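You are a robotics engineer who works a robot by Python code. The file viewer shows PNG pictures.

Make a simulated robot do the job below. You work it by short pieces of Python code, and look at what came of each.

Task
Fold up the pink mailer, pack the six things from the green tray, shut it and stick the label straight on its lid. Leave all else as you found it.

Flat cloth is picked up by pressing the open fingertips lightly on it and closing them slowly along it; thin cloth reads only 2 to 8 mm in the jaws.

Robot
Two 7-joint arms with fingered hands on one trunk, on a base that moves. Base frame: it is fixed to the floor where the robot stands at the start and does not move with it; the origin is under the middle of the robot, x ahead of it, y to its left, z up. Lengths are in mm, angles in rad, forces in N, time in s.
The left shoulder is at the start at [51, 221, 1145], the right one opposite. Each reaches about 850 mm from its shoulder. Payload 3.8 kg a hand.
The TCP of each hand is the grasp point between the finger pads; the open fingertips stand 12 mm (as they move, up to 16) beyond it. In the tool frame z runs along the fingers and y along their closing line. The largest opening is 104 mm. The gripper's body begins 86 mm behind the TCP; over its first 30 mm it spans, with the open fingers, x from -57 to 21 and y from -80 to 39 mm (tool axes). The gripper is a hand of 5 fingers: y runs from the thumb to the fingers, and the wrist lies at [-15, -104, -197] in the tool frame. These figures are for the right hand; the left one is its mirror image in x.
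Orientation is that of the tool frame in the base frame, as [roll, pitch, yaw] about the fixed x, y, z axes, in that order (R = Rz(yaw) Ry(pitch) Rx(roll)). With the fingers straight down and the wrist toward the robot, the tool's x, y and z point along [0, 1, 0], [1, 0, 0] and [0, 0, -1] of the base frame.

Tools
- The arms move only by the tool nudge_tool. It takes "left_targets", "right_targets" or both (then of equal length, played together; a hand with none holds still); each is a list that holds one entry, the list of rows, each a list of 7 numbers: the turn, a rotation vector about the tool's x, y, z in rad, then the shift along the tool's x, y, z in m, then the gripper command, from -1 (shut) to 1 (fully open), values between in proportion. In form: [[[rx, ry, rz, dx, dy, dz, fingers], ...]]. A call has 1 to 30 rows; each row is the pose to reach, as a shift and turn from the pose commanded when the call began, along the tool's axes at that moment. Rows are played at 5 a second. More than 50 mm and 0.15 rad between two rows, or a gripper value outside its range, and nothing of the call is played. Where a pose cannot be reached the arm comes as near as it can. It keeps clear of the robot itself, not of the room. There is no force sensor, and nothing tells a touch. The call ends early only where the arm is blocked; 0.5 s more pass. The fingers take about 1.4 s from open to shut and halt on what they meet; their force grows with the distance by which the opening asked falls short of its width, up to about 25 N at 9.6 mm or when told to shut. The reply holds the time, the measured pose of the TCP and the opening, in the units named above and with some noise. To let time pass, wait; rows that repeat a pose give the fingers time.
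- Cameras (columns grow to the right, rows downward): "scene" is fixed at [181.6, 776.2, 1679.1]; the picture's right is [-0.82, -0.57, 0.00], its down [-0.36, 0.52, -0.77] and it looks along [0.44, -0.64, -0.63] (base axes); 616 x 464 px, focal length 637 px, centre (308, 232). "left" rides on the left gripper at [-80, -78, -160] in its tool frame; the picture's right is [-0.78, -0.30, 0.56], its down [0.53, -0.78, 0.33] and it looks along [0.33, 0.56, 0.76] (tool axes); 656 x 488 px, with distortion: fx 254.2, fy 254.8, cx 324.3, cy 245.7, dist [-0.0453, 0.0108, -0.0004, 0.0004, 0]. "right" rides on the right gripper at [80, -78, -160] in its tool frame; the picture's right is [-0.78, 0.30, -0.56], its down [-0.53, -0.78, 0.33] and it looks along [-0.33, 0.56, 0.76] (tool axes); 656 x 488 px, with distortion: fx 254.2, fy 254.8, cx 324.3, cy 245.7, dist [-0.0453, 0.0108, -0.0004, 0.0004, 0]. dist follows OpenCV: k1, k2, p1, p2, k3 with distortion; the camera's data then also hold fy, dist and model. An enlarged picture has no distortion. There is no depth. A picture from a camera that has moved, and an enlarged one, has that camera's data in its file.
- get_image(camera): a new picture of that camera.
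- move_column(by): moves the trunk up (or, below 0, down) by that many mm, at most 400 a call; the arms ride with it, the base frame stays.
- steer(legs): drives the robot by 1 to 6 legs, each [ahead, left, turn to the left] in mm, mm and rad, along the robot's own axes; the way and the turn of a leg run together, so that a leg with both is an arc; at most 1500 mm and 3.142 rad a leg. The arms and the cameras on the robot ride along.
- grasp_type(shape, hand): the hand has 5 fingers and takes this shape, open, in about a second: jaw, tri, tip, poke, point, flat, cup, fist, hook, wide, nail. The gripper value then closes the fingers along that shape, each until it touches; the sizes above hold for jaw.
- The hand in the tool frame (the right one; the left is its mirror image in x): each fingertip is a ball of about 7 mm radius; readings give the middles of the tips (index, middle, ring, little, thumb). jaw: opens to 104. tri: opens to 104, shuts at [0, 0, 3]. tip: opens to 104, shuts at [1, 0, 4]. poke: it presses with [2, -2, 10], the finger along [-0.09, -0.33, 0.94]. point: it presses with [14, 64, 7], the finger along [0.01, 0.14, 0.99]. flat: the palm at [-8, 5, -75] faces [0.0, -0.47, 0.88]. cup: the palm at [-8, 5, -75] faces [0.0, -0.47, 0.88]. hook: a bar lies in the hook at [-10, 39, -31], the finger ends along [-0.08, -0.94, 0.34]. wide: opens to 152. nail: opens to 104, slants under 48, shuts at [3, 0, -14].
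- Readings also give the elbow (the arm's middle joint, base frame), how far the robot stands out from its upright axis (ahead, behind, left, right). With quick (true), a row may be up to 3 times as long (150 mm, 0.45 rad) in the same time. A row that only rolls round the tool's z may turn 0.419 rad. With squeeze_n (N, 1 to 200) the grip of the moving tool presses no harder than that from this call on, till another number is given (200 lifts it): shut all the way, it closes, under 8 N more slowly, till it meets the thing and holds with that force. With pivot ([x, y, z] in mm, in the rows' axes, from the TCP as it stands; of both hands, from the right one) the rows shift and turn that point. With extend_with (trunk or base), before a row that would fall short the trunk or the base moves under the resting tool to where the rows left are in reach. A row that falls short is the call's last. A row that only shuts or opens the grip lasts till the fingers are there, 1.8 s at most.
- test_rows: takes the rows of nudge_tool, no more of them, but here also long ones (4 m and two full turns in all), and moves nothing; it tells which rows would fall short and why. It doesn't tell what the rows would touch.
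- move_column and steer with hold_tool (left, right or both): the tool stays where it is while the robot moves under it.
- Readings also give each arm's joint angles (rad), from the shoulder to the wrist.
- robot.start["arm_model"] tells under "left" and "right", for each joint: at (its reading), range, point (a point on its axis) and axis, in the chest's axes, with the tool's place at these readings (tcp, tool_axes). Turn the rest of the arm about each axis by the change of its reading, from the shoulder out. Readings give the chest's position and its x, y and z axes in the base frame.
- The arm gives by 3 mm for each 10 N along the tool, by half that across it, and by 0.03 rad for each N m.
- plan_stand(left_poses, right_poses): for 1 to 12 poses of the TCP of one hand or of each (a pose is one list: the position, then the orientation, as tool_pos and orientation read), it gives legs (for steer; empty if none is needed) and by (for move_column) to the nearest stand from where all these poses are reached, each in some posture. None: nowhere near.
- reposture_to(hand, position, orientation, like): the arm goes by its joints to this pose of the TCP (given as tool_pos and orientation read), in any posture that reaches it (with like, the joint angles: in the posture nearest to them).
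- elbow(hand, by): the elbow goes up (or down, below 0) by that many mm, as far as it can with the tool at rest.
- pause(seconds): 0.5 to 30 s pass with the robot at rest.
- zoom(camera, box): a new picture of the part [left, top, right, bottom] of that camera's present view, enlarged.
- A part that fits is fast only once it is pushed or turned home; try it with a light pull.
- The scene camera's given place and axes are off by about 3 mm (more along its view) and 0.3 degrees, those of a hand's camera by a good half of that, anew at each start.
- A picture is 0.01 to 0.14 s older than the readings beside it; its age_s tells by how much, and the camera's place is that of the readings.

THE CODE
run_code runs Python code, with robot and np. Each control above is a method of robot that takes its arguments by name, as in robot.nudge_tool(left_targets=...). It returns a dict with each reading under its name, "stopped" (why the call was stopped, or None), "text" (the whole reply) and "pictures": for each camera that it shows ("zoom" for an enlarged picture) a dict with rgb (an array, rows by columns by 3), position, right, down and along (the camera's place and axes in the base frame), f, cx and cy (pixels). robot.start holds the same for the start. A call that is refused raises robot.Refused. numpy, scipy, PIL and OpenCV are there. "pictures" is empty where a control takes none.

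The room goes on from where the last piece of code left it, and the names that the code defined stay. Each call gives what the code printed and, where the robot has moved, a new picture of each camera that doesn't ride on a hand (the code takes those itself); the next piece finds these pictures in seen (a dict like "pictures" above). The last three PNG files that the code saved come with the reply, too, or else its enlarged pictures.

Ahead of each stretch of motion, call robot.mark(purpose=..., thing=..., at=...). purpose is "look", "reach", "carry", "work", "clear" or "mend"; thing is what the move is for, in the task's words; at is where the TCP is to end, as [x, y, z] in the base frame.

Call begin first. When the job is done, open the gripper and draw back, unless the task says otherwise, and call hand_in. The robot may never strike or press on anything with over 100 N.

Request:
begin()

```text
The code runs in /workdir/runs/start0.
clock: 0.0
left_tool_pos: [447.1, 271.2, 934.1]
left_orientation: [-3.141, 0.0, 1.571]
left_opening: 103.7
left_shape: jaw
left_fingertips: [[-5.7, 58.2, 2.9], [10.9, 59.0, 4.5], [28.2, 60.6, 0.0], [43.6, 57.1, -19.2], [0.1, -59.0, 1.5]]
left_joint angles: [0.298, 0.77, 0.026, 2.337, 0.681, -1.682, 0.492]
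left_elbow: [111.4, 424.0, 944.7]
right_tool_pos: [460.7, -93.0, 959.9]
right_orientation: [3.141, 0.0, 1.573]
right_opening: 103.5
right_shape: jaw
right_fingertips: [[5.5, 57.5, 3.0], [-10.8, 58.6, 4.3], [-28.5, 58.3, -0.4], [-43.1, 56.9, -18.7], [0.6, -58.6, 1.9]]
right_joint angles: [0.511, -0.143, -0.325, 2.238, -0.243, -2.002, 0.176]
right_elbow: [177.6, -169.8, 886.7]
trunk travel left (down, up): [-223.0, 233.0]
robot x, y, heading: [-0.3, 3.4, -0.003]
stands out: [537.0, 316.0, 503.0, 297.0]
chest position: [10.8, 0.6, 1149.6]
chest axes: [[0.9897, 0.0, -0.1435], [0.0, 1.0, -0.0001], [0.1435, 0.0001, 0.9897]]
at 0 s; pictures: scene
```

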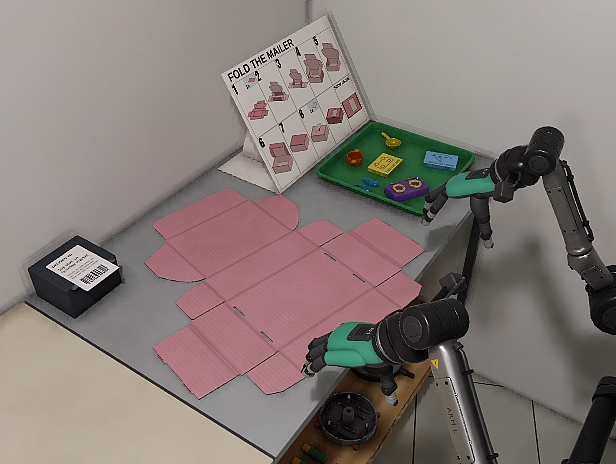

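```python
import numpy as np, cv2, json
from PIL import Image
print({k:(v if k not in('pictures',) else None) for k,v in robot.start.items()})
z=robot.zoom(camera='scene',box=[215,10,385,200])
print(z['text'])
for k,v in z['pictures'].items():
    print(k,{a:(b if a!='rgb' else b.shape) for a,b in v.items()})
    Image.fromarray(v['rgb']).save('z1.png')
for c in ['left','right']:
    r=robot.get_image(camera=c)
    for k,v in r['pictures'].items():
        print(k,{a:(b if a!='rgb' else b.shape) for a,b in v.items()})
        Image.fromarray(v['rgb']).save(c+'.png')
```

```text
{'stopped': None, 'text': 'clock: 0.0\nleft_tool_pos: [447.1, 271.2, 934.1]\nleft_orientation: [-3.141, 0.0, 1.571]\nleft_opening: 103.7\nleft_shape: jaw\nleft_fingertips: [[-5.7, 58.2, 2.9], [10.9, 59.0, 4.5], [28.2, 60.6, 0.0], [43.6, 57.1, -19.2], [0.1, -59.0, 1.5]]\nleft_joint angles: [0.298, 0.77, 0.026, 2.337, 0.681, -1.682, 0.492]\nleft_elbow: [111.4, 424.0, 944.7]\nright_tool_pos: [460.7, -93.0, 959.9]\nright_orientation: [3.141, 0.0, 1.573]\nright_opening: 103.5\nright_shape: jaw\nright_fingertips: [[5.5, 57.5, 3.0], [-10.8, 58.6, 4.3], [-28.5, 58.3, -0.4], [-43.1, 56.9, -18.7], [0.6, -58.6, 1.9]]\nright_joint angles: [0.511, -0.143, -0.325, 2.238, -0.243, -2.002, 0.176]\nright_elbow: [177.6, -169.8, 886.7]\ntrunk travel left (down, up): [-223.0, 233.0]\nrobot x, y, heading: [-0.3, 3.4, -0.003]\nstands out: [537.0, 316.0, 503.0, 297.0]\nchest position: [10.8, 0.6, 1149.6]\nchest axes: [[0.9897, 0.0, -0.1435], [0.0, 1.0, -0.0001], [0.1435, 0.0001, 0.9897]]', 'clock': 0.0, 'left_tool_pos': [447.1, 271.2, 934.1], 'left_orientation': [-3.141, 0.0, 1.571], 'left_opening': 103.7, 'left_shape': 'jaw', 'left_fingertips': [[-5.7, 58.2, 2.9], [10.9, 59.0, 4.5], [28.2, 60.6, 0.0], [43.6, 57.1, -19.2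], [0.1, -59.0, 1.5]], 'left_joint angles': [0.298, 0.77, 0.026, 2.337, 0.681, -1.682, 0.492], 'left_elbow': [111.4, 424.0, 944.7], 'right_tool_pos': [460.7, -93.0, 959.9], 'right_orientation': [3.141, 0.0, 1.573], 'right_opening': 103.5, 'right_shape': 'jaw', 'right_fingertips': [[5.5, 57.5, 3.0], [-10.8, 58.6, 4.3], [-28.5, 58.3, -0.4], [-43.1, 56.9, -18.7], [0.6, -58.6, 1.9]], 'right_joint angles': [0.511, -0.143, -0.325, 2.238, -0.243, -2.002, 0.176], 'right_elbow': [177.6, -169.8, 886.7], 'trunk travel left (down, up)': [-223.0, 233.0], 'robot x, y, heading': [-0.3, 3.4, -0.003], 'stands out': [537.0, 316.0, 503.0, 297.0], 'chest position': [10.8, 0.6, 1149.6], 'chest axes': [[0.9897, 0.0, -0.1435], [0.0, 1.0, -0.0001], [0.1435, 0.0001, 0.9897]], 'pictures': None, 'arm_model': {'left': {'at': [0.29897, 0.76899, 0.02566, 2.337, 0.6805, -1.6825, 0.49131], 'range': [[-1.15192, 2.96706], [-0.40143, 2.56563], [-2.56563, 2.56563], [0.03491, 2.51327], [-2.86234, 2.86234], [-2.00713, 2.00713], [-3.00197, 3.00197]], 'point': [[39.7, 152.0, 0.2], [39.7, 221.0, 0.3], [58.3, 281.9, -59.9], [129.7, 424.6, -191.0], [210.1, 390.6, -125.8], [330.0, 286.0, 30.5], [369.1, 286.0, -8.2]], 'axis': [[0.0, -1.0, -0.0001], [0.9556, 0.0, 0.2948], [-0.2118, -0.6954, 0.6867], [0.2294, -0.7183, -0.6568], [-0.5377, 0.4689, -0.7007], [-0.3322, -0.8817, -0.3351], [-0.7102, 0.0, 0.704]], 'slides': [False, False, False, False, False, False, False], 'tcp': [461.7, 271.0, -149.7], 'tool_axes': [[0.0, 1.0, 0.0], [0.9896, 0.0, 0.1435], [0.1435, 0.0, -0.9896]]}, 'right': {'at': [0.51103, -0.14382, -0.32515, 2.23786, -0.24278, -2.00277, 0.1768], 'range': [[-1.15192, 2.96706], [-0.40143, 2.56563], [-2.56563, 2.56563], [0.03491, 2.51327], [-2.86234, 2.86234], [-2.00713, 2.00713], [-3.00197, 3.00197]], 'point':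 [[39.7, -152.2, 0.2], [39.7, -221.2, 0.2], [82.2, -208.6, -75.4], [204.9, -170.0, -236.9], [265.7, -144.1, -150.2], [339.8, -108.5, 57.1], [378.9, -108.5, 18.4]], 'axis': [[0.0, -1.0, -0.0001], [-0.8721, 0.0, -0.4893], [0.4842, 0.1433, -0.8631], [0.345, -0.9378, 0.0378], [0.3321, 0.1597, 0.9296], [0.1239, -0.9844, 0.1248], [0.7102, 0.0001, -0.704]], 'slides': [False, False, False, False, False, False, False], 'tcp': [471.5, -93.5, -123.1], 'tool_axes': [[-0.0001, 1.0, 0.0001], [0.9896, 0.0001, 0.1435], [0.1435, 0.0001, -0.9896]]}}}
2.44 times; it has an f, cx and cy of its own
zoom {'position': array([ 181.6,  776.2, 1679.1]), 'right': array([-0.8235, -0.5673,  0.    ]), 'down': array([-0.3599,  0.5224, -0.773 ]), 'along': array([ 0.4385, -0.6366, -0.6344]), 'f': 1556.6, 'cx': 327.5, 'cy': 542.1, 'age_s': 0.021, 'rgb': (464, 616, 3)}
left {'position': array([ 368.8,  190.6, 1096.6]), 'right': array([-0.2972, -0.7748, -0.5581]), 'down': array([-0.7768,  0.5361, -0.3306]), 'along': array([ 0.5553,  0.3353, -0.7611]), 'f': 254.2, 'cx': 324.3, 'cy': 245.7, 'fy': 254.8, 'dist': array([-0.0453,  0.0108, -0.0004,  0.0004,  0.    ]), 'model': 'radial', 'age_s': 0.028, 'rgb': (488, 656, 3)}
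right {'position': array([ 383.8,  -13.9, 1120.7]), 'right': array([ 0.2953, -0.7763,  0.5569]), 'down': array([-0.7771, -0.5343, -0.3326]), 'along': array([ 0.5557, -0.3346, -0.7611]), 'f': 254.2, 'cx': 324.3, 'cy': 245.7, 'fy': 254.8, 'dist': array([-0.0453,  0.0108, -0.0004,  0.0004,  0.    ]), 'model': 'radial', 'age_s': 0.036, 'rgb': (488, 656, 3)}
at 0 s; pictures: z1.png, left.png, right.png
```

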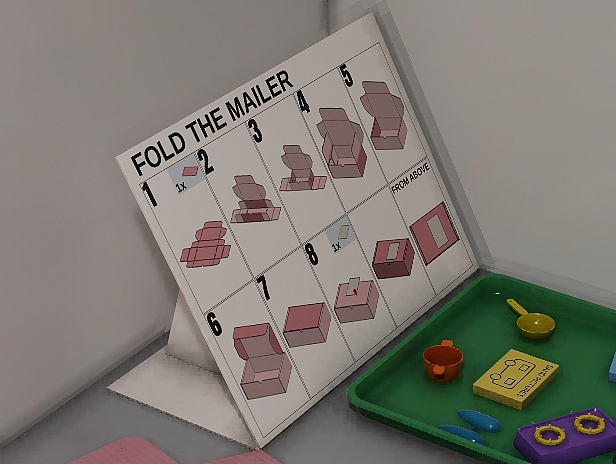

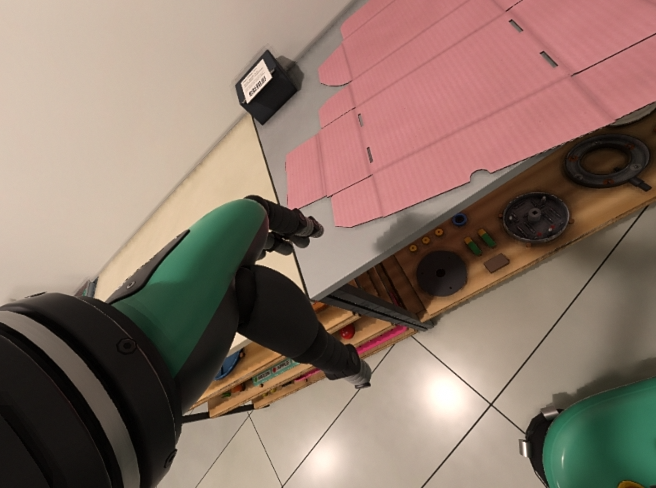

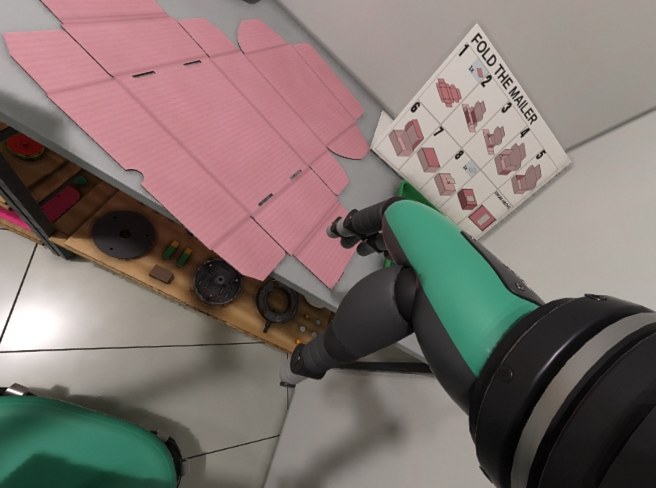

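```python
def zoom(cam,box,name):
    z=robot.zoom(camera=cam,box=box)
    p=z['pictures']['zoom']
    Image.fromarray(p['rgb']).save(name)
    return p
a=zoom('scene',[240,60,320,130],'z1.png')
b=zoom('scene',[290,30,370,100],'z2.png')
c=zoom('scene',[260,90,370,180],'z3.png')
```

```text
at 0 s; pictures: z1.png, z2.png, z3.png
```

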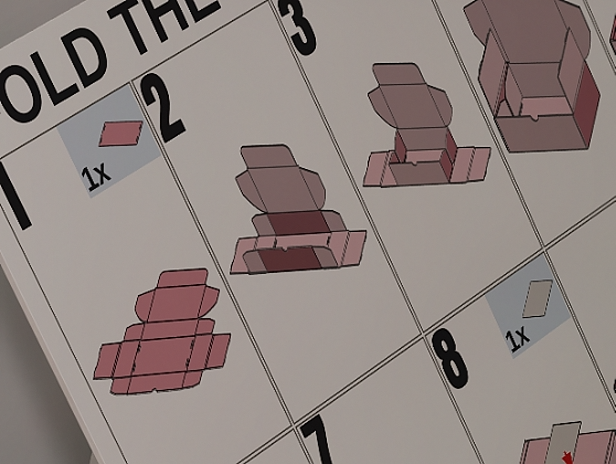

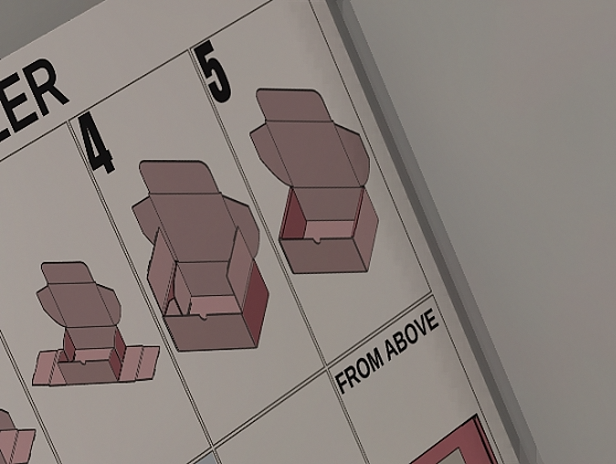

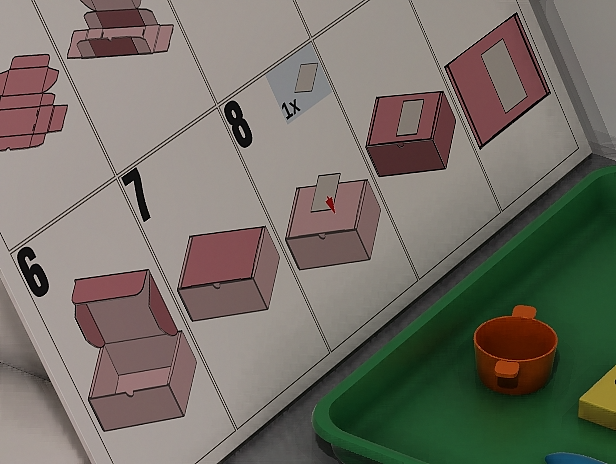

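```python
a=zoom('scene',[310,110,480,230],'z1.png')
b=zoom('scene',[20,220,140,320],'z2.png')
c=zoom('scene',[130,175,440,410],'z3.png')
```

```text
at 0 s; pictures: z1.png, z2.png, z3.png
```

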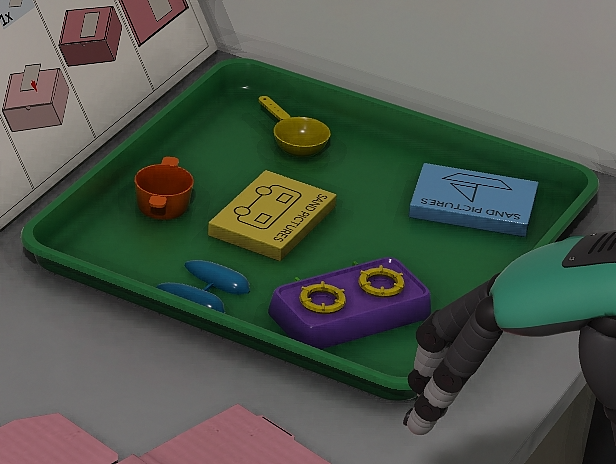

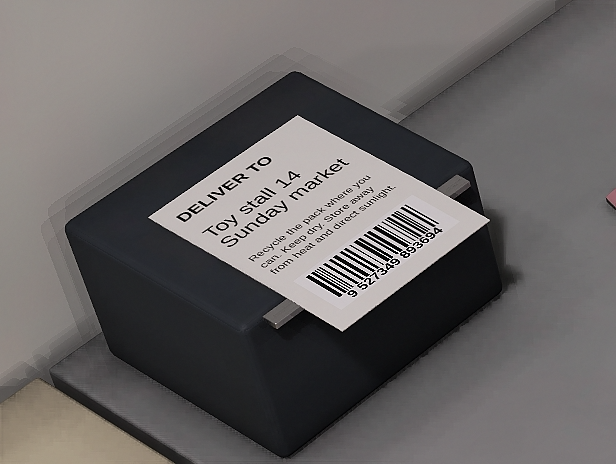

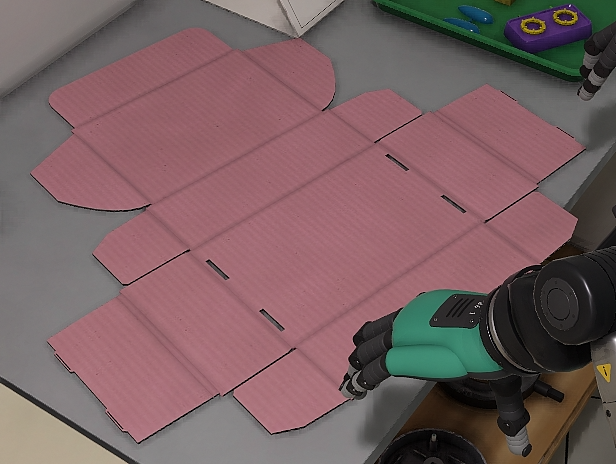

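```python
def getp(cam):
    r=robot.get_image(camera=cam); return r['pictures'][cam]
def Kof(p):
    return np.array([[p['f'],0,p['cx']],[0,p.get('fy',p['f']),p['cy']],[0,0,1.]])
def Rof(p): return np.array([p['right'],p['down'],p['along']],float)
def ray(p,uv):
    uv=np.array(uv,float).reshape(1,1,2)
    d=p.get('dist',None)
    n=cv2.undistortPoints(uv,Kof(p),None if d is None else np.array(d,float))[0,0]
    v=Rof(p).T@np.array([n[0],n[1],1.]); return np.array(p['position'],float),v/np.linalg.norm(v)
def onz(p,uv,z):
    o,v=ray(p,uv); return o+v*(z-o[2])/v[2]
def proj(p,X):
    X=np.array(X,float).reshape(-1,3)
    c=(X-np.array(p['position']))@Rof(p).T
    x=c[:,0]/c[:,2]; y=c[:,1]/c[:,2]
    d=p.get('dist',None)
    if d is not None:
        k1,k2,p1,p2,k3=d; r2=x*x+y*y; f=1+k1*r2+k2*r2**2+k3*r2**3
        x,y=x*f+2*p1*x*y+p2*(r2+2*x*x), y*f+p1*(r2+2*y*y)+2*p2*x*y
    u=p['f']*x+p['cx']; v=p.get('fy',p['f'])*y+p['cy']
    u[c[:,2]<=0]=-1e4
    return np.stack([u,v],1)
def tri(obs):
    A=np.zeros((3,3));b=np.zeros(3);rs=[]
    for p,uv in obs:
        o,v=ray(p,uv);M=np.eye(3)-np.outer(v,v);A+=M;b+=M@o;rs.append((o,M))
    X=np.linalg.solve(A,b)
    return X,[round(float(np.linalg.norm(M@(X-o))),1) for o,M in rs]
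def topview(p,z,x0,x1,y0,y1,s=1.0):
    # image up = +x, image left = +y
    xs=np.arange(x1,x0,-1/s); ys=np.arange(y1,y0,-1/s)
    X,Y=np.meshgrid(xs,ys,indexing='ij')
    uv=proj(p,np.stack([X.ravel(),Y.ravel(),np.full(X.size,z)],1)).astype(np.float32)
    return cv2.remap(p['rgb'],uv[:,0].reshape(X.shape),uv[:,1].reshape(X.shape),cv2.INTER_CUBIC)
S0=getp('scene');L0=getp('left');R0=getp('right')
zl=zoom('left',[330,0,656,245],'z1.png')
zr=zoom('right',[0,0,390,290],'z2.png')
zs=zoom('scene',[130,175,440,410],'z3.png')
```

```text
at 0 s; pictures: z1.png, z2.png, z3.png
```

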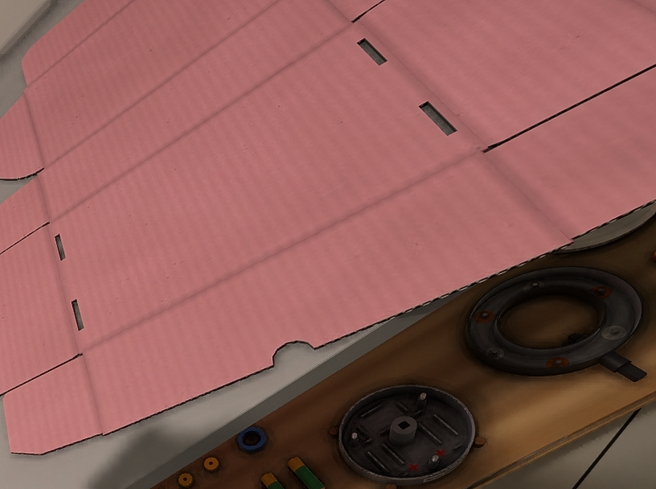

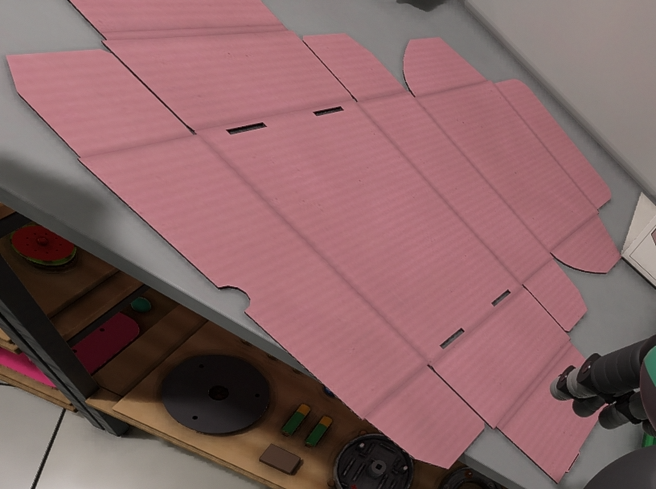

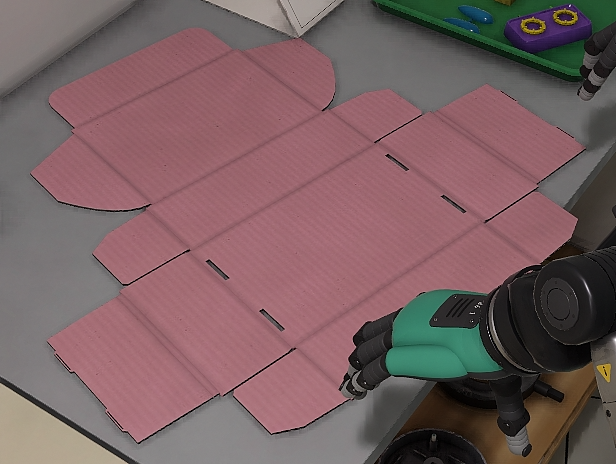

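```python
pts={'LN':[(272,319.5),(78,315),(246.5,128.5)],'LF':[(217.5,270),(60,247),(328.5,111.5)],'RN':[(454,204),(437.5,118.5),(452,338.5)],'RF':[(397.5,162),(372,52),(501,297.5)]}
for k,(s,l,r) in pts.items():
    print(k,tri([(zs,s),(zl,l),(zr,r)]), tri([(zl,l),(zr,r)]))
```

```text
LN (array([675.69573313, 189.61589488, 807.03145974]), [1.8, 2.9, 1.2]) (array([679.90628773, 191.70660993, 801.90320795]), [1.4, 1.4])
LF (array([756.33303004, 169.68144368, 806.99933585]), [1.5, 2.6, 1.3]) (array([762.45484434, 171.56095275, 801.67057777]), [1.0, 1.0])
RN (array([619.23481619, -35.34677299, 806.53308794]), [1.6, 2.5, 1.5]) (array([622.21435648, -36.06586514, 802.50685407]), [1.5, 1.5])
RF (array([699.73330721, -55.27821197, 807.13229249]), [1.9, 3.0, 1.5]) (array([703.81976954, -56.23126584, 802.73577097]), [1.8, 1.8])
at 0 s; pictures: none, as the robot has not moved
```

```python
def grid(img,x0,x1,y0,y1,s,step=50):
    img=img.copy()
    for x in range(int(np.ceil(x0/step))*step,int(x1),step):
        r=int((x1-x)*s); cv2.line(img,(0,r),(8,r),(255,255,0),1); cv2.putText(img,str(x),(10,r+4),0,0.4,(255,255,0),1)
    for y in range(int(np.ceil(y0/step))*step,int(y1),step):
        c=int((y1-y)*s); cv2.line(img,(c,0),(c,8),(255,255,0),1); cv2.putText(img,str(y),(c-12,20),0,0.4,(255,255,0),1)
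    return img
t=topview(S0,805,400,1250,-650,600,0.9)
Image.fromarray(grid(t,400,1250,-650,600,0.9)).save('t0.png')
t=topview(zs,805,480,1080,-280,420,1.6)
Image.fromarray(grid(t,480,1080,-280,420,1.6)).save('t1.png')
```

```text
at 0 s; pictures: t0.png, t1.png
```

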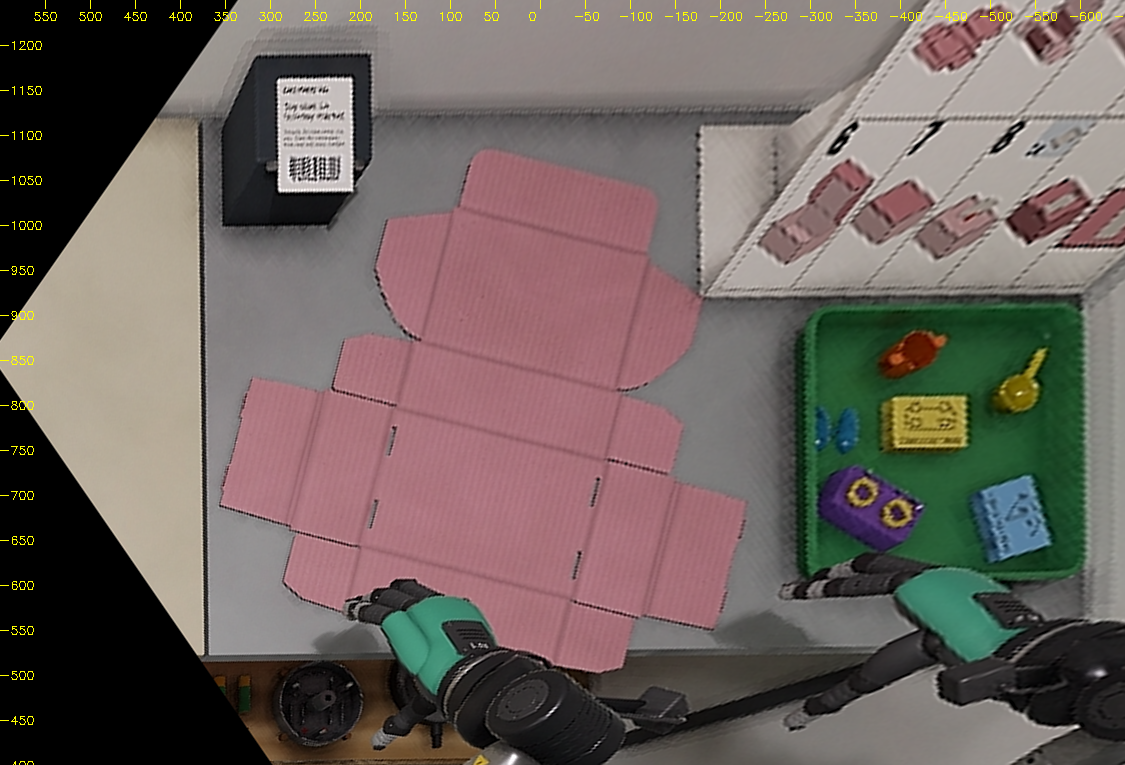

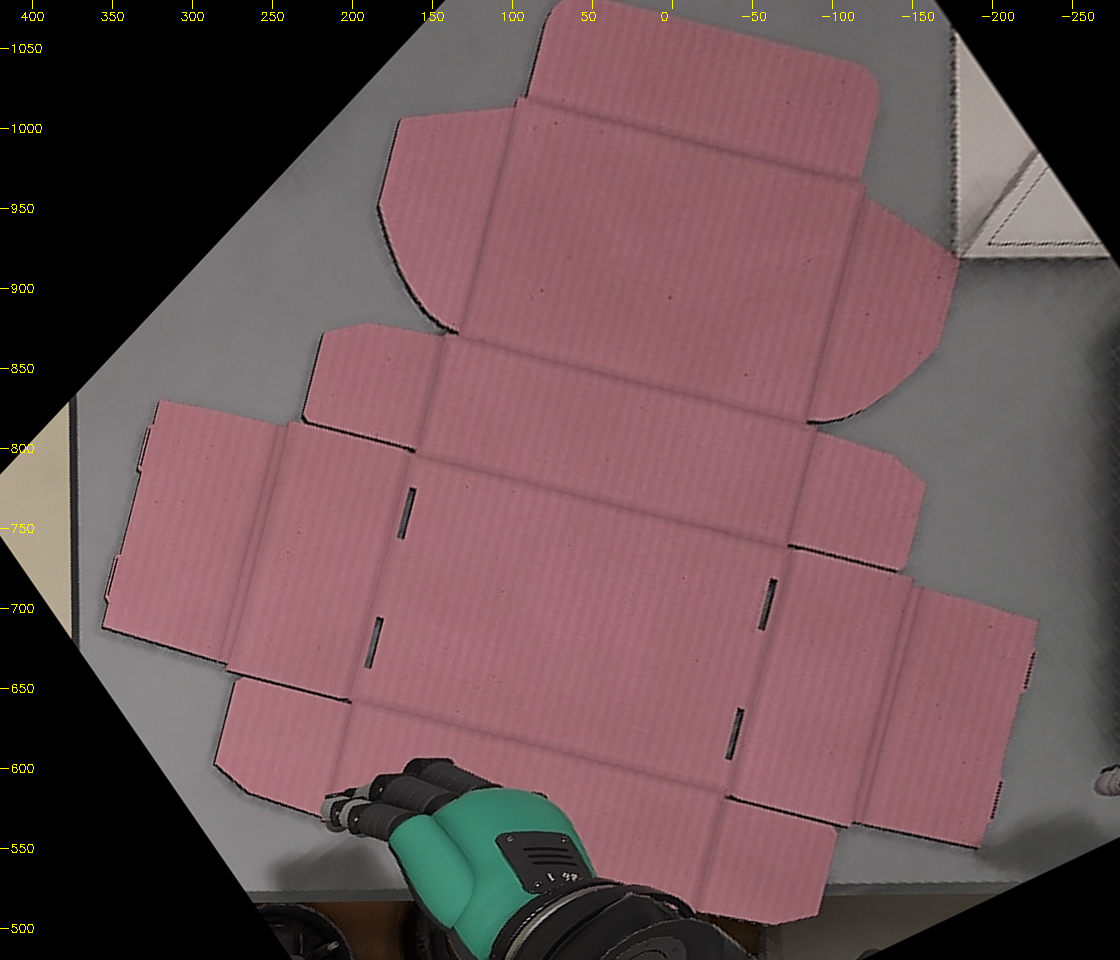

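```python
def planeview(p,O,A,B,a0,a1,b0,b1,s):
    # up = +A, left = +B
    xs=np.arange(a1,a0,-1/s); ys=np.arange(b1,b0,-1/s)
    X,Y=np.meshgrid(xs,ys,indexing='ij')
    P=np.array(O)[None]+X.ravel()[:,None]*np.array(A)[None]+Y.ravel()[:,None]*np.array(B)[None]
    uv=proj(p,P).astype(np.float32)
    return cv2.remap(p['rgb'],uv[:,0].reshape(X.shape),uv[:,1].reshape(X.shape),cv2.INTER_CUBIC)
def mosaic(ps,O,A,B,a0,a1,b0,b1,s):
    out=None
    for p in ps:
        t=planeview(p,O,A,B,a0,a1,b0,b1,s)
        q=dict(p); q['rgb']=np.full(p['rgb'].shape,255,np.uint8)
        m=planeview(q,O,A,B,a0,a1,b0,b1,s)[...,0]>=254
        m=cv2.erode(m.astype(np.uint8),np.ones((3,3),np.uint8))>0
        if out is None: out=np.zeros_like(t)
        out[m]=t[m]
    return out
def tiles(cam,box,nx,ny):
    l,t,r,b=box; ps=[]
    w=(r-l)/nx;h=(b-t)/ny
    for i in range(nx):
        for j in range(ny):
            ps.append(robot.zoom(camera=cam,box=[int(max(0,l+i*w-3)),int(max(0,t+j*h-3)),int(l+(i+1)*w+3),int(t+(j+1)*h+3)])['pictures']['zoom'])
    return ps
ST=tiles('scene',[135,180,435,405],3,3)
th=np.radians(-14.05)
U=np.array([np.cos(th),np.sin(th),0]);V=np.array([-np.sin(th),np.cos(th),0]);Z=np.array([0,0,1.])
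O=np.array([689.5,66.0,805])
t=mosaic(ST,O,U,V,-180,400,-310,310,2)
Image.fromarray(grid(t,-180,400,-310,310,2,20)).save('t1.png')
t=mosaic([R0,zr],O,U,V,-180,400,-310,310,2)
Image.fromarray(grid(t,-180,400,-310,310,2,20)).save('t2.png')
t=mosaic([L0,zl],O,U,V,-180,400,-310,310,2)
Image.fromarray(grid(t,-180,400,-310,310,2,20)).save('t3.png')
```

```text
at 0 s; pictures: t1.png, t2.png, t3.png
```

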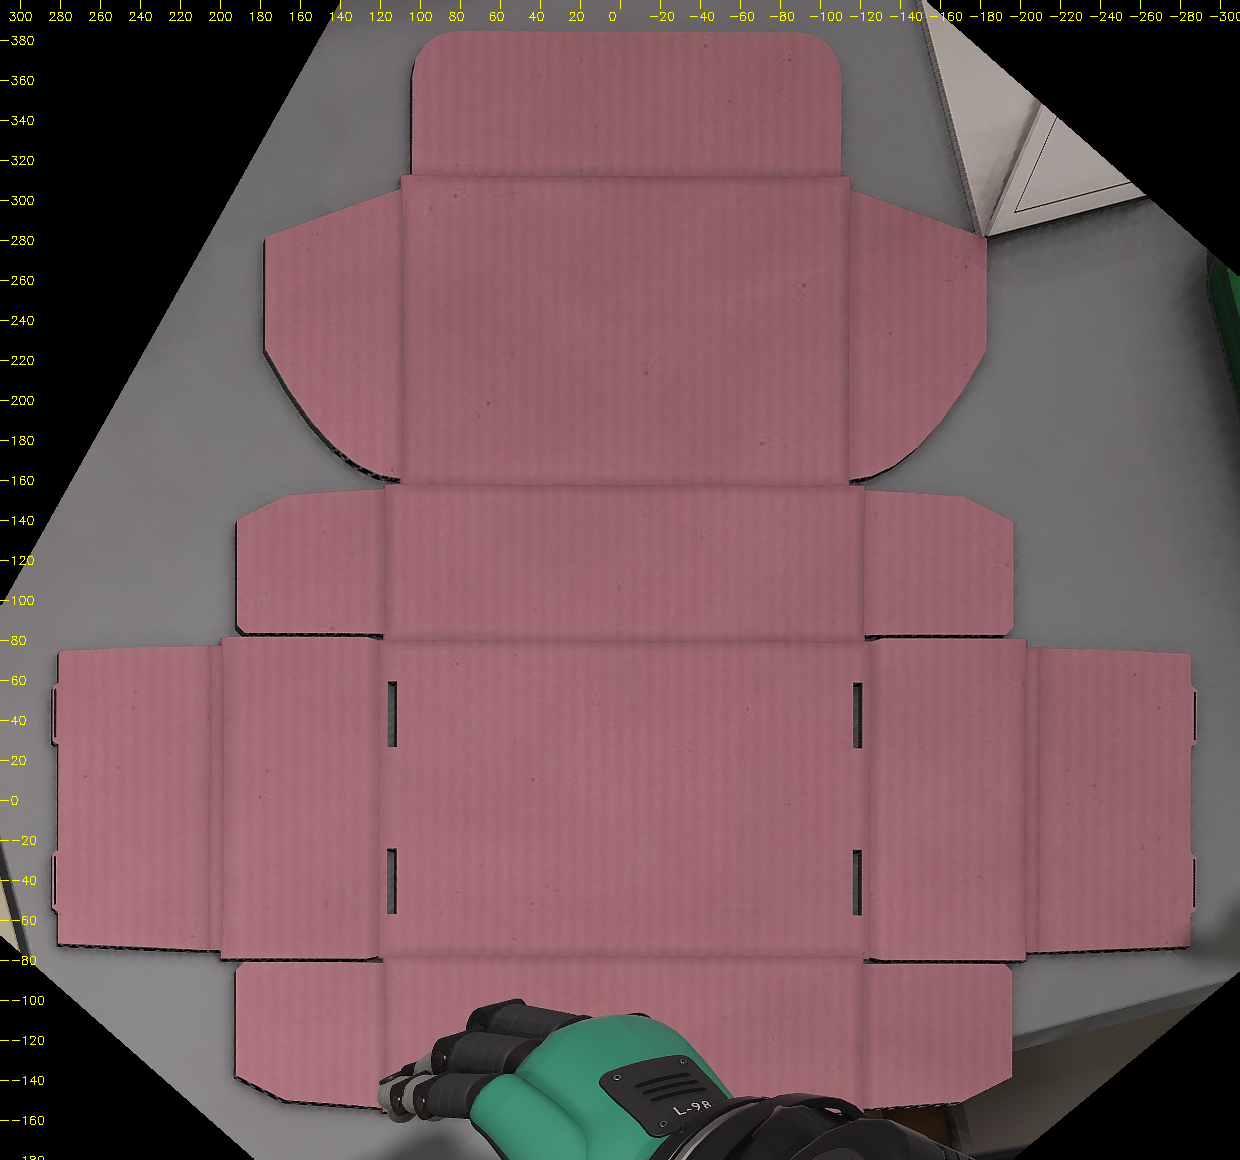

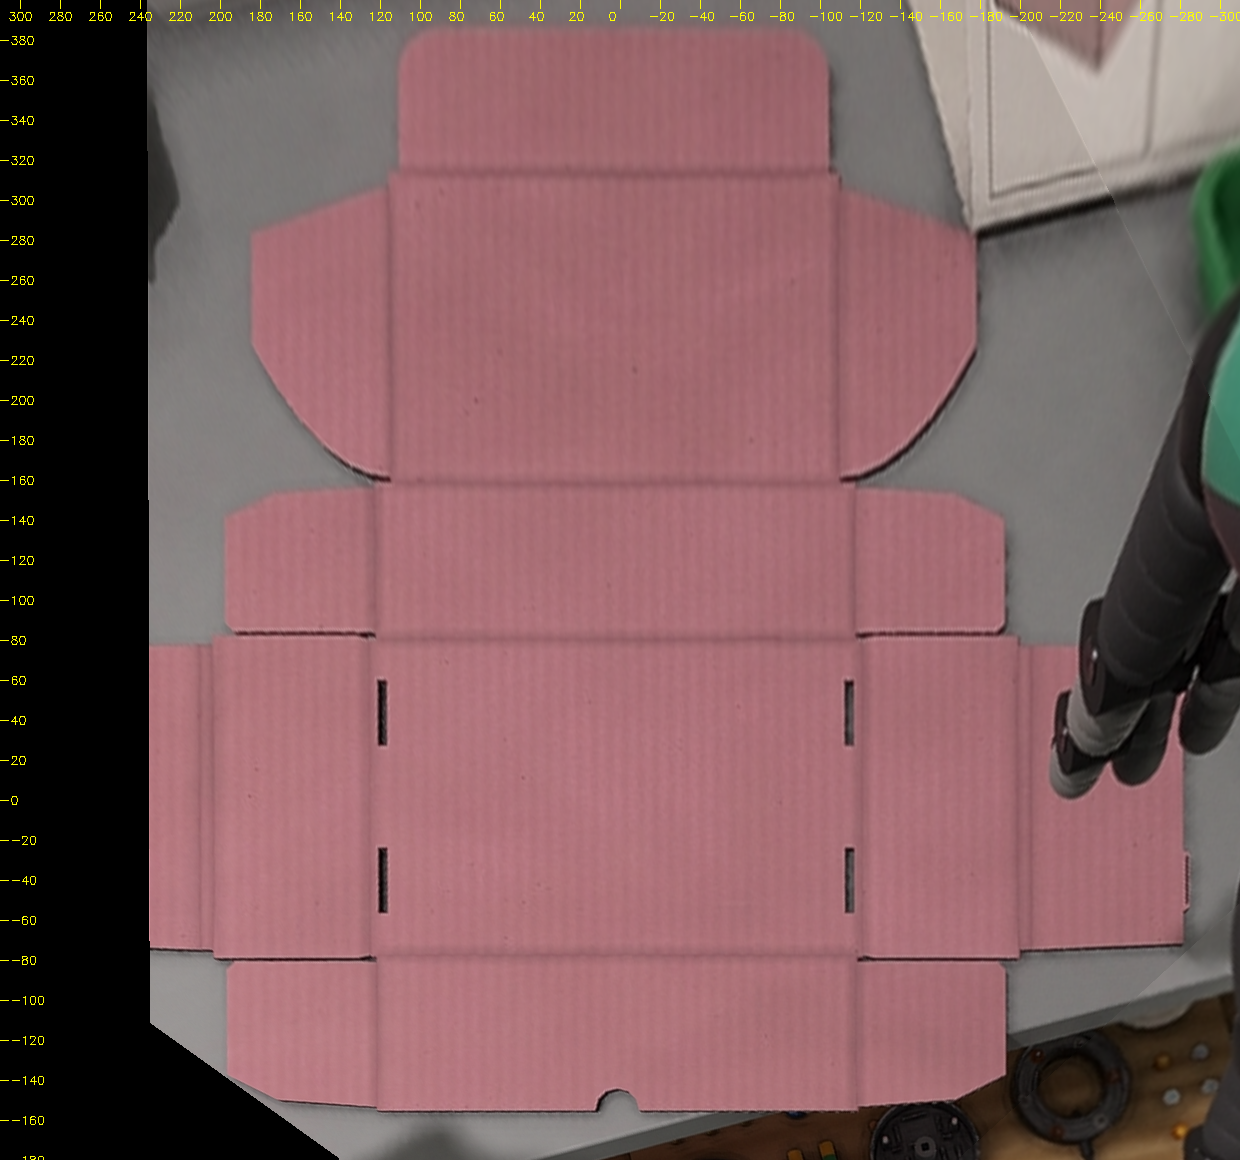

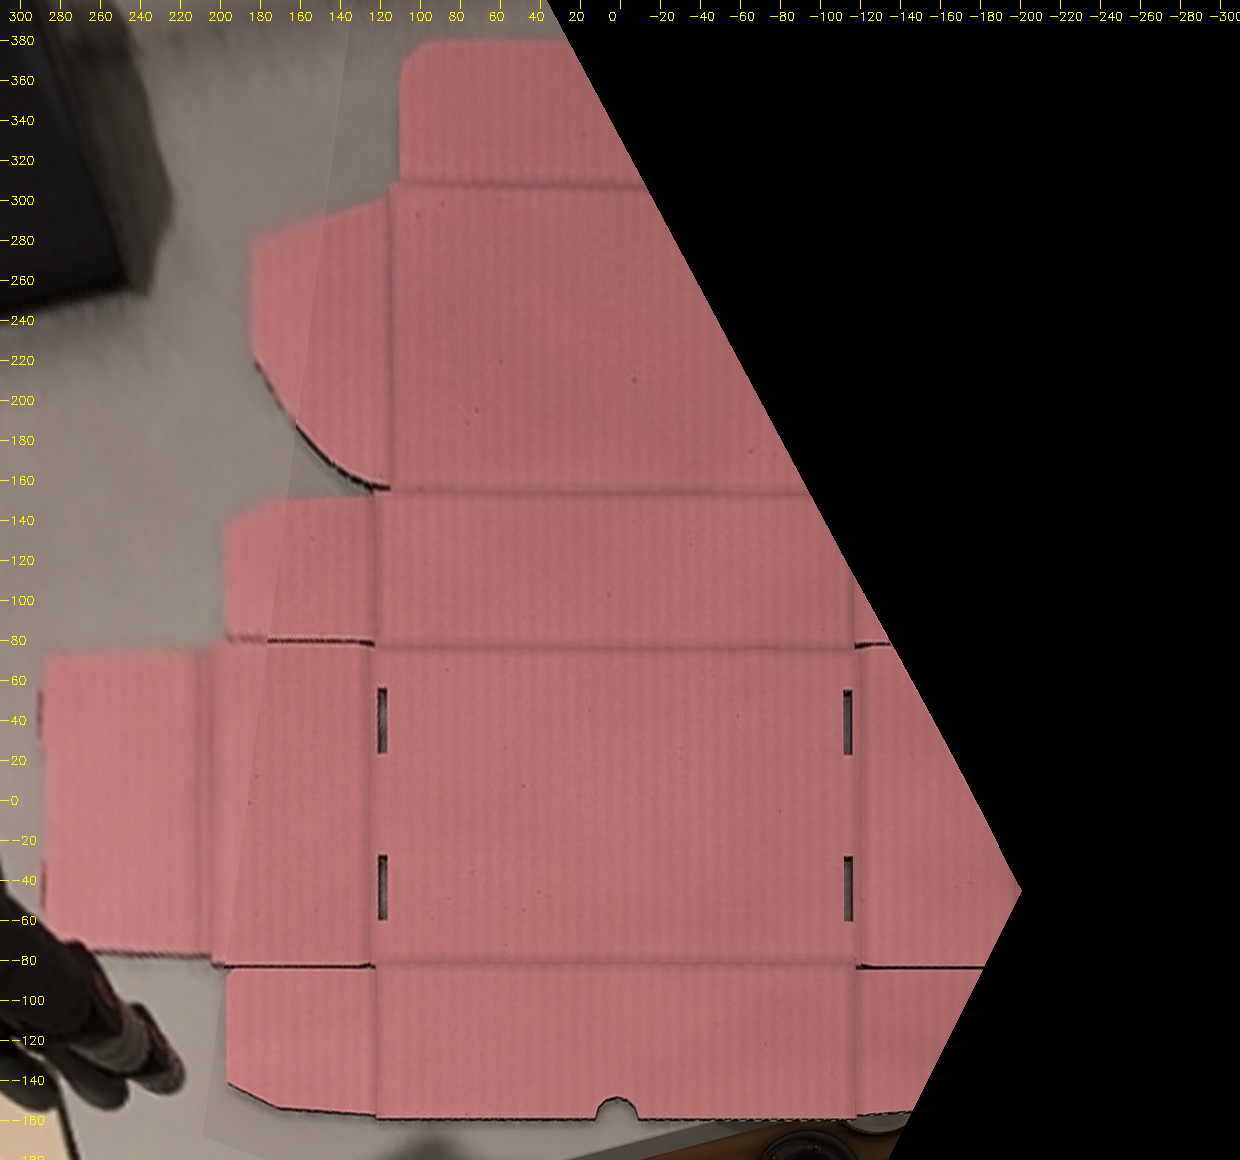

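```python
a=zoom('left',[440,140,540,215],'z1.png')
b=zoom('right',[310,190,410,265],'z2.png')
c=zoom('scene',[145,330,255,410],'z3.png')
for uv in [(522,447),(548,413),(570,403)]:
    print([onz(L0,uv,z).round() for z in (100,200,300)])
print(onz(L0,(432,328),0),onz(L0,(312,300),802),onz(L0,(560,152),802))
```

```text
[array([150., 291., 100.]), array([172., 281., 200.]), array([194., 271., 300.])]
[array([203., 185., 100.]), array([220., 186., 200.]), array([236., 186., 300.])]
[array([209., 126., 100.]), array([225., 132., 200.]), array([241., 139., 300.])]
[540.70081475 367.10946579   0.        ] [516.63010543 369.05640389 802.        ] [511.04823387  36.45138456 802.        ]
at 0 s; pictures: z1.png, z2.png, z3.png
```

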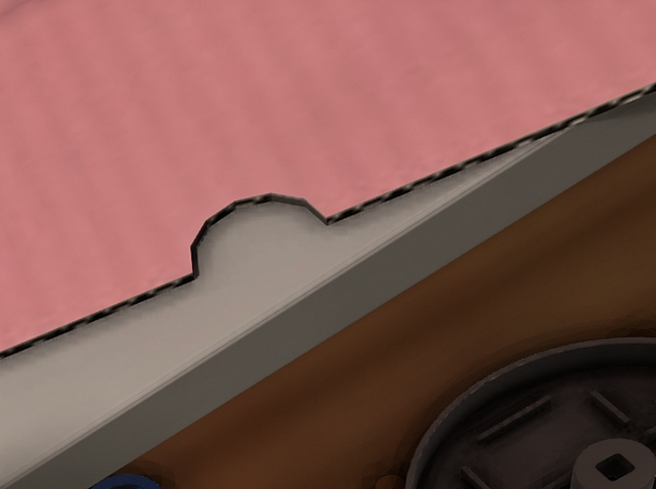

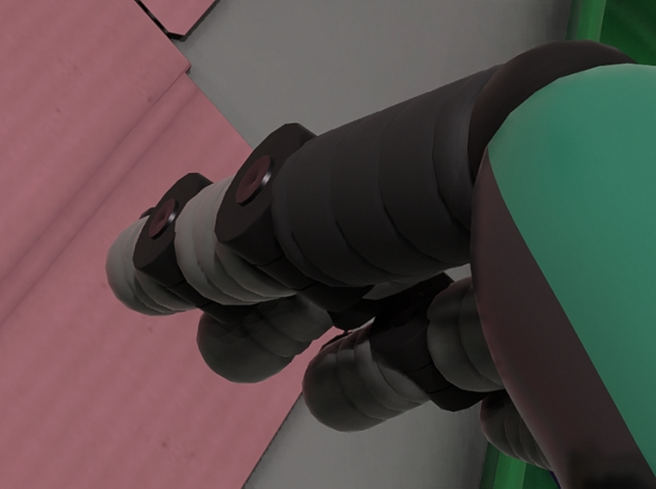

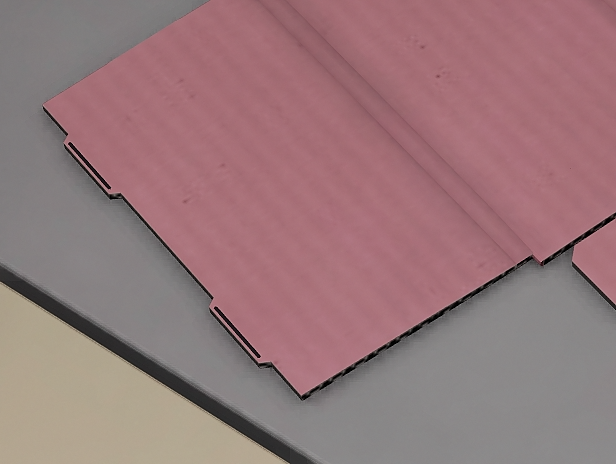

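```python
from scipy.spatial.transform import Rotation as Rot, Slerp
from scipy.optimize import least_squares
AM=robot.start['arm_model']
last=dict(robot.start)
def rv(v): return Rot.from_rotvec(np.array(v,float)).as_matrix()
def eul(e): return Rot.from_euler('xyz',e).as_matrix()
def toeul(R): return Rot.from_matrix(R).as_euler('xyz')
def rodr(a,t):
    x,y,z=a;K=np.array([[0,-z,y],[z,0,-x],[-y,x,0]]);return np.eye(3)+np.sin(t)*K+(1-np.cos(t))*K@K
AMn={h:dict(at=np.array(m['at']),pt=np.array(m['point']),ax=np.array(m['axis'])/np.linalg.norm(m['axis'],axis=1)[:,None],tcp=np.array(m['tcp']),R=np.array(m['tool_axes']).T,rng=np.array(m['range'])) for h,m in AM.items()}
def chest(r=None):
    r=r or last
    return np.array(r['chest position']),np.array(r['chest axes']).T
def fk(h,q,ch=None,full=False):
    m=AMn[h];R=np.eye(3);t=np.zeros(3);pts=[];axs=[]
    for i in range(7):
        pts.append(R@m['pt'][i]+t);axs.append(R@m['ax'][i])
        Ri=rodr(m['ax'][i],q[i]-m['at'][i]);ti=m['pt'][i]-Ri@m['pt'][i]
        t=R@ti+t;R=R@Ri
    p=R@m['tcp']+t;Rt=R@m['R']
    cp,cR=ch or chest()
    if full: return cp+cR@p,cR@Rt,np.array(pts)@cR.T+cp,np.array(axs)@cR.T
    return cp+cR@p,cR@Rt
for h in ('left','right'):
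    p,R,pts,axs=fk(h,last[h+'_joint angles'],full=True)
    print(h,p.round(1),last[h+'_tool_pos']);print(pts.round(0));print(axs.round(2)); print(((pts-p)@R).round(0)[-3:], (axs@R).round(2)[-1])
```

```text
left [446.1 271.8 935. ] [447.1, 271.2, 934.1]
[[  50.  153. 1144.]
 [  50.  222. 1144.]
 [  60.  283. 1082.]
 [ 112.  425.  942.]
 [ 201.  391.  995.]
 [ 342.  287. 1132.]
 [ 375.  287. 1088.]]
[[-0.   -1.    0.  ]
 [ 0.99  0.    0.15]
 [-0.11 -0.7   0.71]
 [ 0.13 -0.72 -0.68]
 [-0.63  0.47 -0.62]
 [-0.38 -0.88 -0.28]
 [-0.6  -0.    0.8 ]]
[[ 120. -246.  -60.]
 [  15. -104. -197.]
 [  15.  -71. -153.]] [-0.  -0.6 -0.8]
right [460.  -93.3 960.1] [460.7, -93.0, 959.9]
[[  50. -152. 1144.]
 [  50. -221. 1144.]
 [  81. -208. 1063.]
 [ 180. -170.  886.]
 [ 252. -144.  963.]
 [ 355. -108. 1157.]
 [ 388. -108. 1113.]]
[[-0.   -1.    0.  ]
 [-0.93 -0.   -0.36]
 [ 0.36  0.14 -0.92]
 [ 0.35 -0.94 -0.01]
 [ 0.46  0.16  0.87]
 [ 0.14 -0.98  0.11]
 [ 0.6  -0.   -0.8 ]]
[[ -50. -208.   -3.]
 [ -15. -104. -197.]
 [ -15.  -71. -153.]] [-0.   0.6  0.8]
at 0 s; pictures: none, as the robot has not moved
```

```python
R0m=np.array([[0,1,0],[1,0,0],[0,0,-1.]])
def HR(psi,al=0,ro=0):
    d=np.radians
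    return rv([0,0,d(psi)])@rv([d(ro),0,0])@rv([0,-d(al),0])@R0m
def ik(h,p,R,q0=None,ch=None,w=0.02):
    m=AMn[h];q0=np.array(last[h+'_joint angles'] if q0 is None else q0,float)
    lo,hi=m['rng'][:,0],m['rng'][:,1]
    def f(q):
        a,B=fk(h,q,ch)
        mar=np.minimum(q-lo,hi-q)
        return np.r_[(a-p)/10,Rot.from_matrix(B@R.T).as_rotvec()*20,w*(q-q0),0.5*np.maximum(0,0.3-mar)]
    s=least_squares(f,np.clip(q0,lo+1e-3,hi-1e-3),bounds=(lo,hi),max_nfev=60)
    a,B=fk(h,s.x,ch)
    return s.x,np.linalg.norm(a-p),np.linalg.norm(Rot.from_matrix(B@R.T).as_rotvec())
def chk(name,h,tipw,R,tip=(0,0,0),ch=None,q0=None):
    p=np.array(tipw,float)-R@np.array(tip,float)
    q,e,er=ik(h,p,R,q0,ch)
    _,_,pts,_=fk(h,q,ch,True)
    print(f'{name:22s} err {e:5.1f} {er:5.2f} q',q.round(2),'elbow',pts[3].round(),'wrist',pts[5].round())
    return q
np.set_printoptions(suppress=True,linewidth=200,precision=3)
cp,cR=chest()
FT=(10,106,-19)
for dx in (120,180):
    ch=(cp+[dx,0,0],cR);print(dx)
    chk('R land','right',(660,70,815),HR(-14),ch=ch)
    chk('R dragged','right',(530,50,815),HR(0),ch=ch)
    chk('R dragged45','right',(530,50,815),HR(45),ch=ch)
    chk('R yaw90','right',(560,30,815),HR(90),ch=ch)
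    chk('L under lid','left',(760,140,815),HR(-60,15),FT,ch=ch)
    chk('L under lid','left',(760,140,815),HR(-80,15),FT,ch=ch)
    chk('L lid up','left',(600,140,940),HR(-80,28,90),FT,ch=ch)
    chk('L lid up','left',(600,140,940),HR(-80,28,-90),FT,ch=ch)
    chk('L front','left',(425,130,790),HR(-60,28),FT,ch=ch)
    chk('L side','left',(500,230,790),HR(-50,28),FT,ch=ch)
    chk('L roll','left',(555,170,840),HR(-90,0),ch=ch)
    chk('L roll top','left',(555,230,950),HR(-90,0),ch=ch)
    chk('R tray far','right',(850,-400,820),HR(0,0),ch=ch)
    chk('L label','left',(980,290,880),HR(0,70),ch=ch)
```

```text
120
R land                 err   0.0  0.00 q [ 0.78 -0.11 -0.85  1.44 -0.16 -1.63  1.06] elbow [ 358. -168.  925.] wrist [ 555.   81. 1012.]
R dragged              err   0.0  0.00 q [ 0.24 -0.1  -0.78  2.01 -0.44 -1.65  0.64] elbow [ 219. -170.  859.] wrist [ 426.   35. 1012.]
R dragged45            err   0.0  0.00 q [ 0.23 -0.06 -0.56  2.05  0.13 -1.52 -0.19] elbow [ 221. -189.  857.] wrist [ 467.  -34. 1012.]
R yaw90                err   0.0  0.00 q [ 0.52 -0.   -0.42  1.72  0.74 -1.71 -0.91] elbow [ 303. -208.  883.] wrist [ 575.  -74. 1012.]
L under lid            err   0.0  0.00 q [ 0.59  0.47 -0.17  1.28  1.3  -1.23 -1.13] elbow [311. 350. 921.] wrist [640. 358. 933.]
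L under lid            err   0.0  0.00 q [ 1.06  0.36 -0.26  0.54  1.33 -1.5  -1.67] elbow [407. 317. 999.] wrist [722. 386. 933.]
L lid up               err   0.0  0.00 q [ 0.08  1.19 -0.29  1.86 -0.17  0.61 -0.37] elbow [ 191.  490. 1027.] wrist [496. 395. 945.]
L lid up               err   0.0  0.00 q [ 0.6   0.84 -0.47  1.33  2.48 -1.72 -0.06] elbow [284. 430. 971.] wrist [611. 416. 935.]
L front                err   0.0  0.00 q [-0.69  0.26  0.35  2.14  1.62 -1.15 -1.59] elbow [-18. 308. 936.] wrist [295. 366. 849.]
L side                 err   0.0  0.00 q [-0.5   0.32  0.49  1.94  1.67 -1.18 -1.51] elbow [ 28. 326. 910.] wrist [331. 440. 849.]
L roll                 err   0.0  0.00 q [ 0.52  0.69 -0.34  1.87  1.38 -1.6  -0.98] elbow [282. 400. 939.] wrist [ 570.  274. 1037.]
L roll top             err   0.0  0.00 q [ 0.72  0.9  -0.29  1.88  1.68 -1.71 -0.91] elbow [ 296.  446. 1003.] wrist [ 570.  334. 1147.]
R tray far             err   0.0  0.00 q [ 1.3   0.3   0.11  0.36  0.26 -0.93 -0.41] elbow [ 436. -311. 1058.] wrist [ 746. -415. 1017.]
L label                err  30.6  0.09 q [ 1.19  0.18 -0.58  0.19  0.54  0.58  0.08] elbow [ 434.  257. 1020.] wrist [729. 295. 880.]
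180
R land                 err   0.0  0.00 q [ 0.59 -0.11 -0.85  1.66 -0.31 -1.73  1.01] elbow [ 372. -165.  893.] wrist [ 555.   81. 1012.]
R dragged              err   0.0  0.00 q [ 0.11 -0.05 -0.89  2.15 -0.55 -1.69  0.68] elbow [ 238. -184.  853.] wrist [ 426.   35. 1012.]
R dragged45            err   0.0  0.00 q [ 0.11  0.04 -0.67  2.23  0.08 -1.53 -0.09] elbow [ 243. -215.  851.] wrist [ 467.  -34. 1012.]
R yaw90                err   0.0  0.00 q [ 0.38  0.08 -0.49  1.95  0.74 -1.71 -0.81] elbow [ 324. -229.  866.] wrist [ 575.  -74. 1012.]
L under lid            err   0.0  0.00 q [ 0.4   0.73 -0.3   1.57  1.5  -1.05 -1.01] elbow [314. 410. 936.] wrist [640. 358. 933.]
L under lid            err   0.0  0.00 q [ 0.75  0.6  -0.4   1.1   1.61 -1.41 -1.45] elbow [393. 377. 956.] wrist [722. 386. 933.]
L lid up               err   0.0  0.00 q [-0.44  1.17  0.15  2.05 -0.18  0.61 -0.41] elbow [ 194.  492. 1035.] wrist [496. 395. 945.]
L lid up               err   0.0  0.00 q [ 0.26  0.83 -0.15  1.6   2.41 -1.71  0.02] elbow [282. 433. 948.] wrist [611. 416. 935.]
L front                err   0.0  0.00 q [-0.78 -0.03  0.5   2.2   1.54 -1.39 -1.73] elbow [ 13. 226. 947.] wrist [295. 366. 849.]
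L side                 err   0.0  0.00 q [-0.58  0.09  0.64  2.02  1.62 -1.37 -1.6 ] elbow [ 58. 266. 911.] wrist [331. 440. 849.]
L roll                 err   0.0  0.00 q [ 0.3   0.76 -0.21  2.1   1.39 -1.58 -0.92] elbow [292. 417. 934.] wrist [ 570.  274. 1037.]
L roll top             err   0.0  0.00 q [ 0.44  0.96 -0.04  2.11  1.72 -1.71 -0.84] elbow [308. 460. 991.] wrist [ 570.  334. 1147.]
R tray far             err   0.0  0.00 q [ 0.89  0.28  0.22  1.06  0.27 -1.23 -0.34] elbow [ 440. -307.  958.] wrist [ 746. -415. 1017.]
L label                err   0.0  0.00 q [ 0.91  0.23 -0.28  0.58  0.28  0.55  0.09] elbow [449. 280. 958.] wrist [759. 305. 849.]
at 0 s; pictures: none, as the robot has not moved
```

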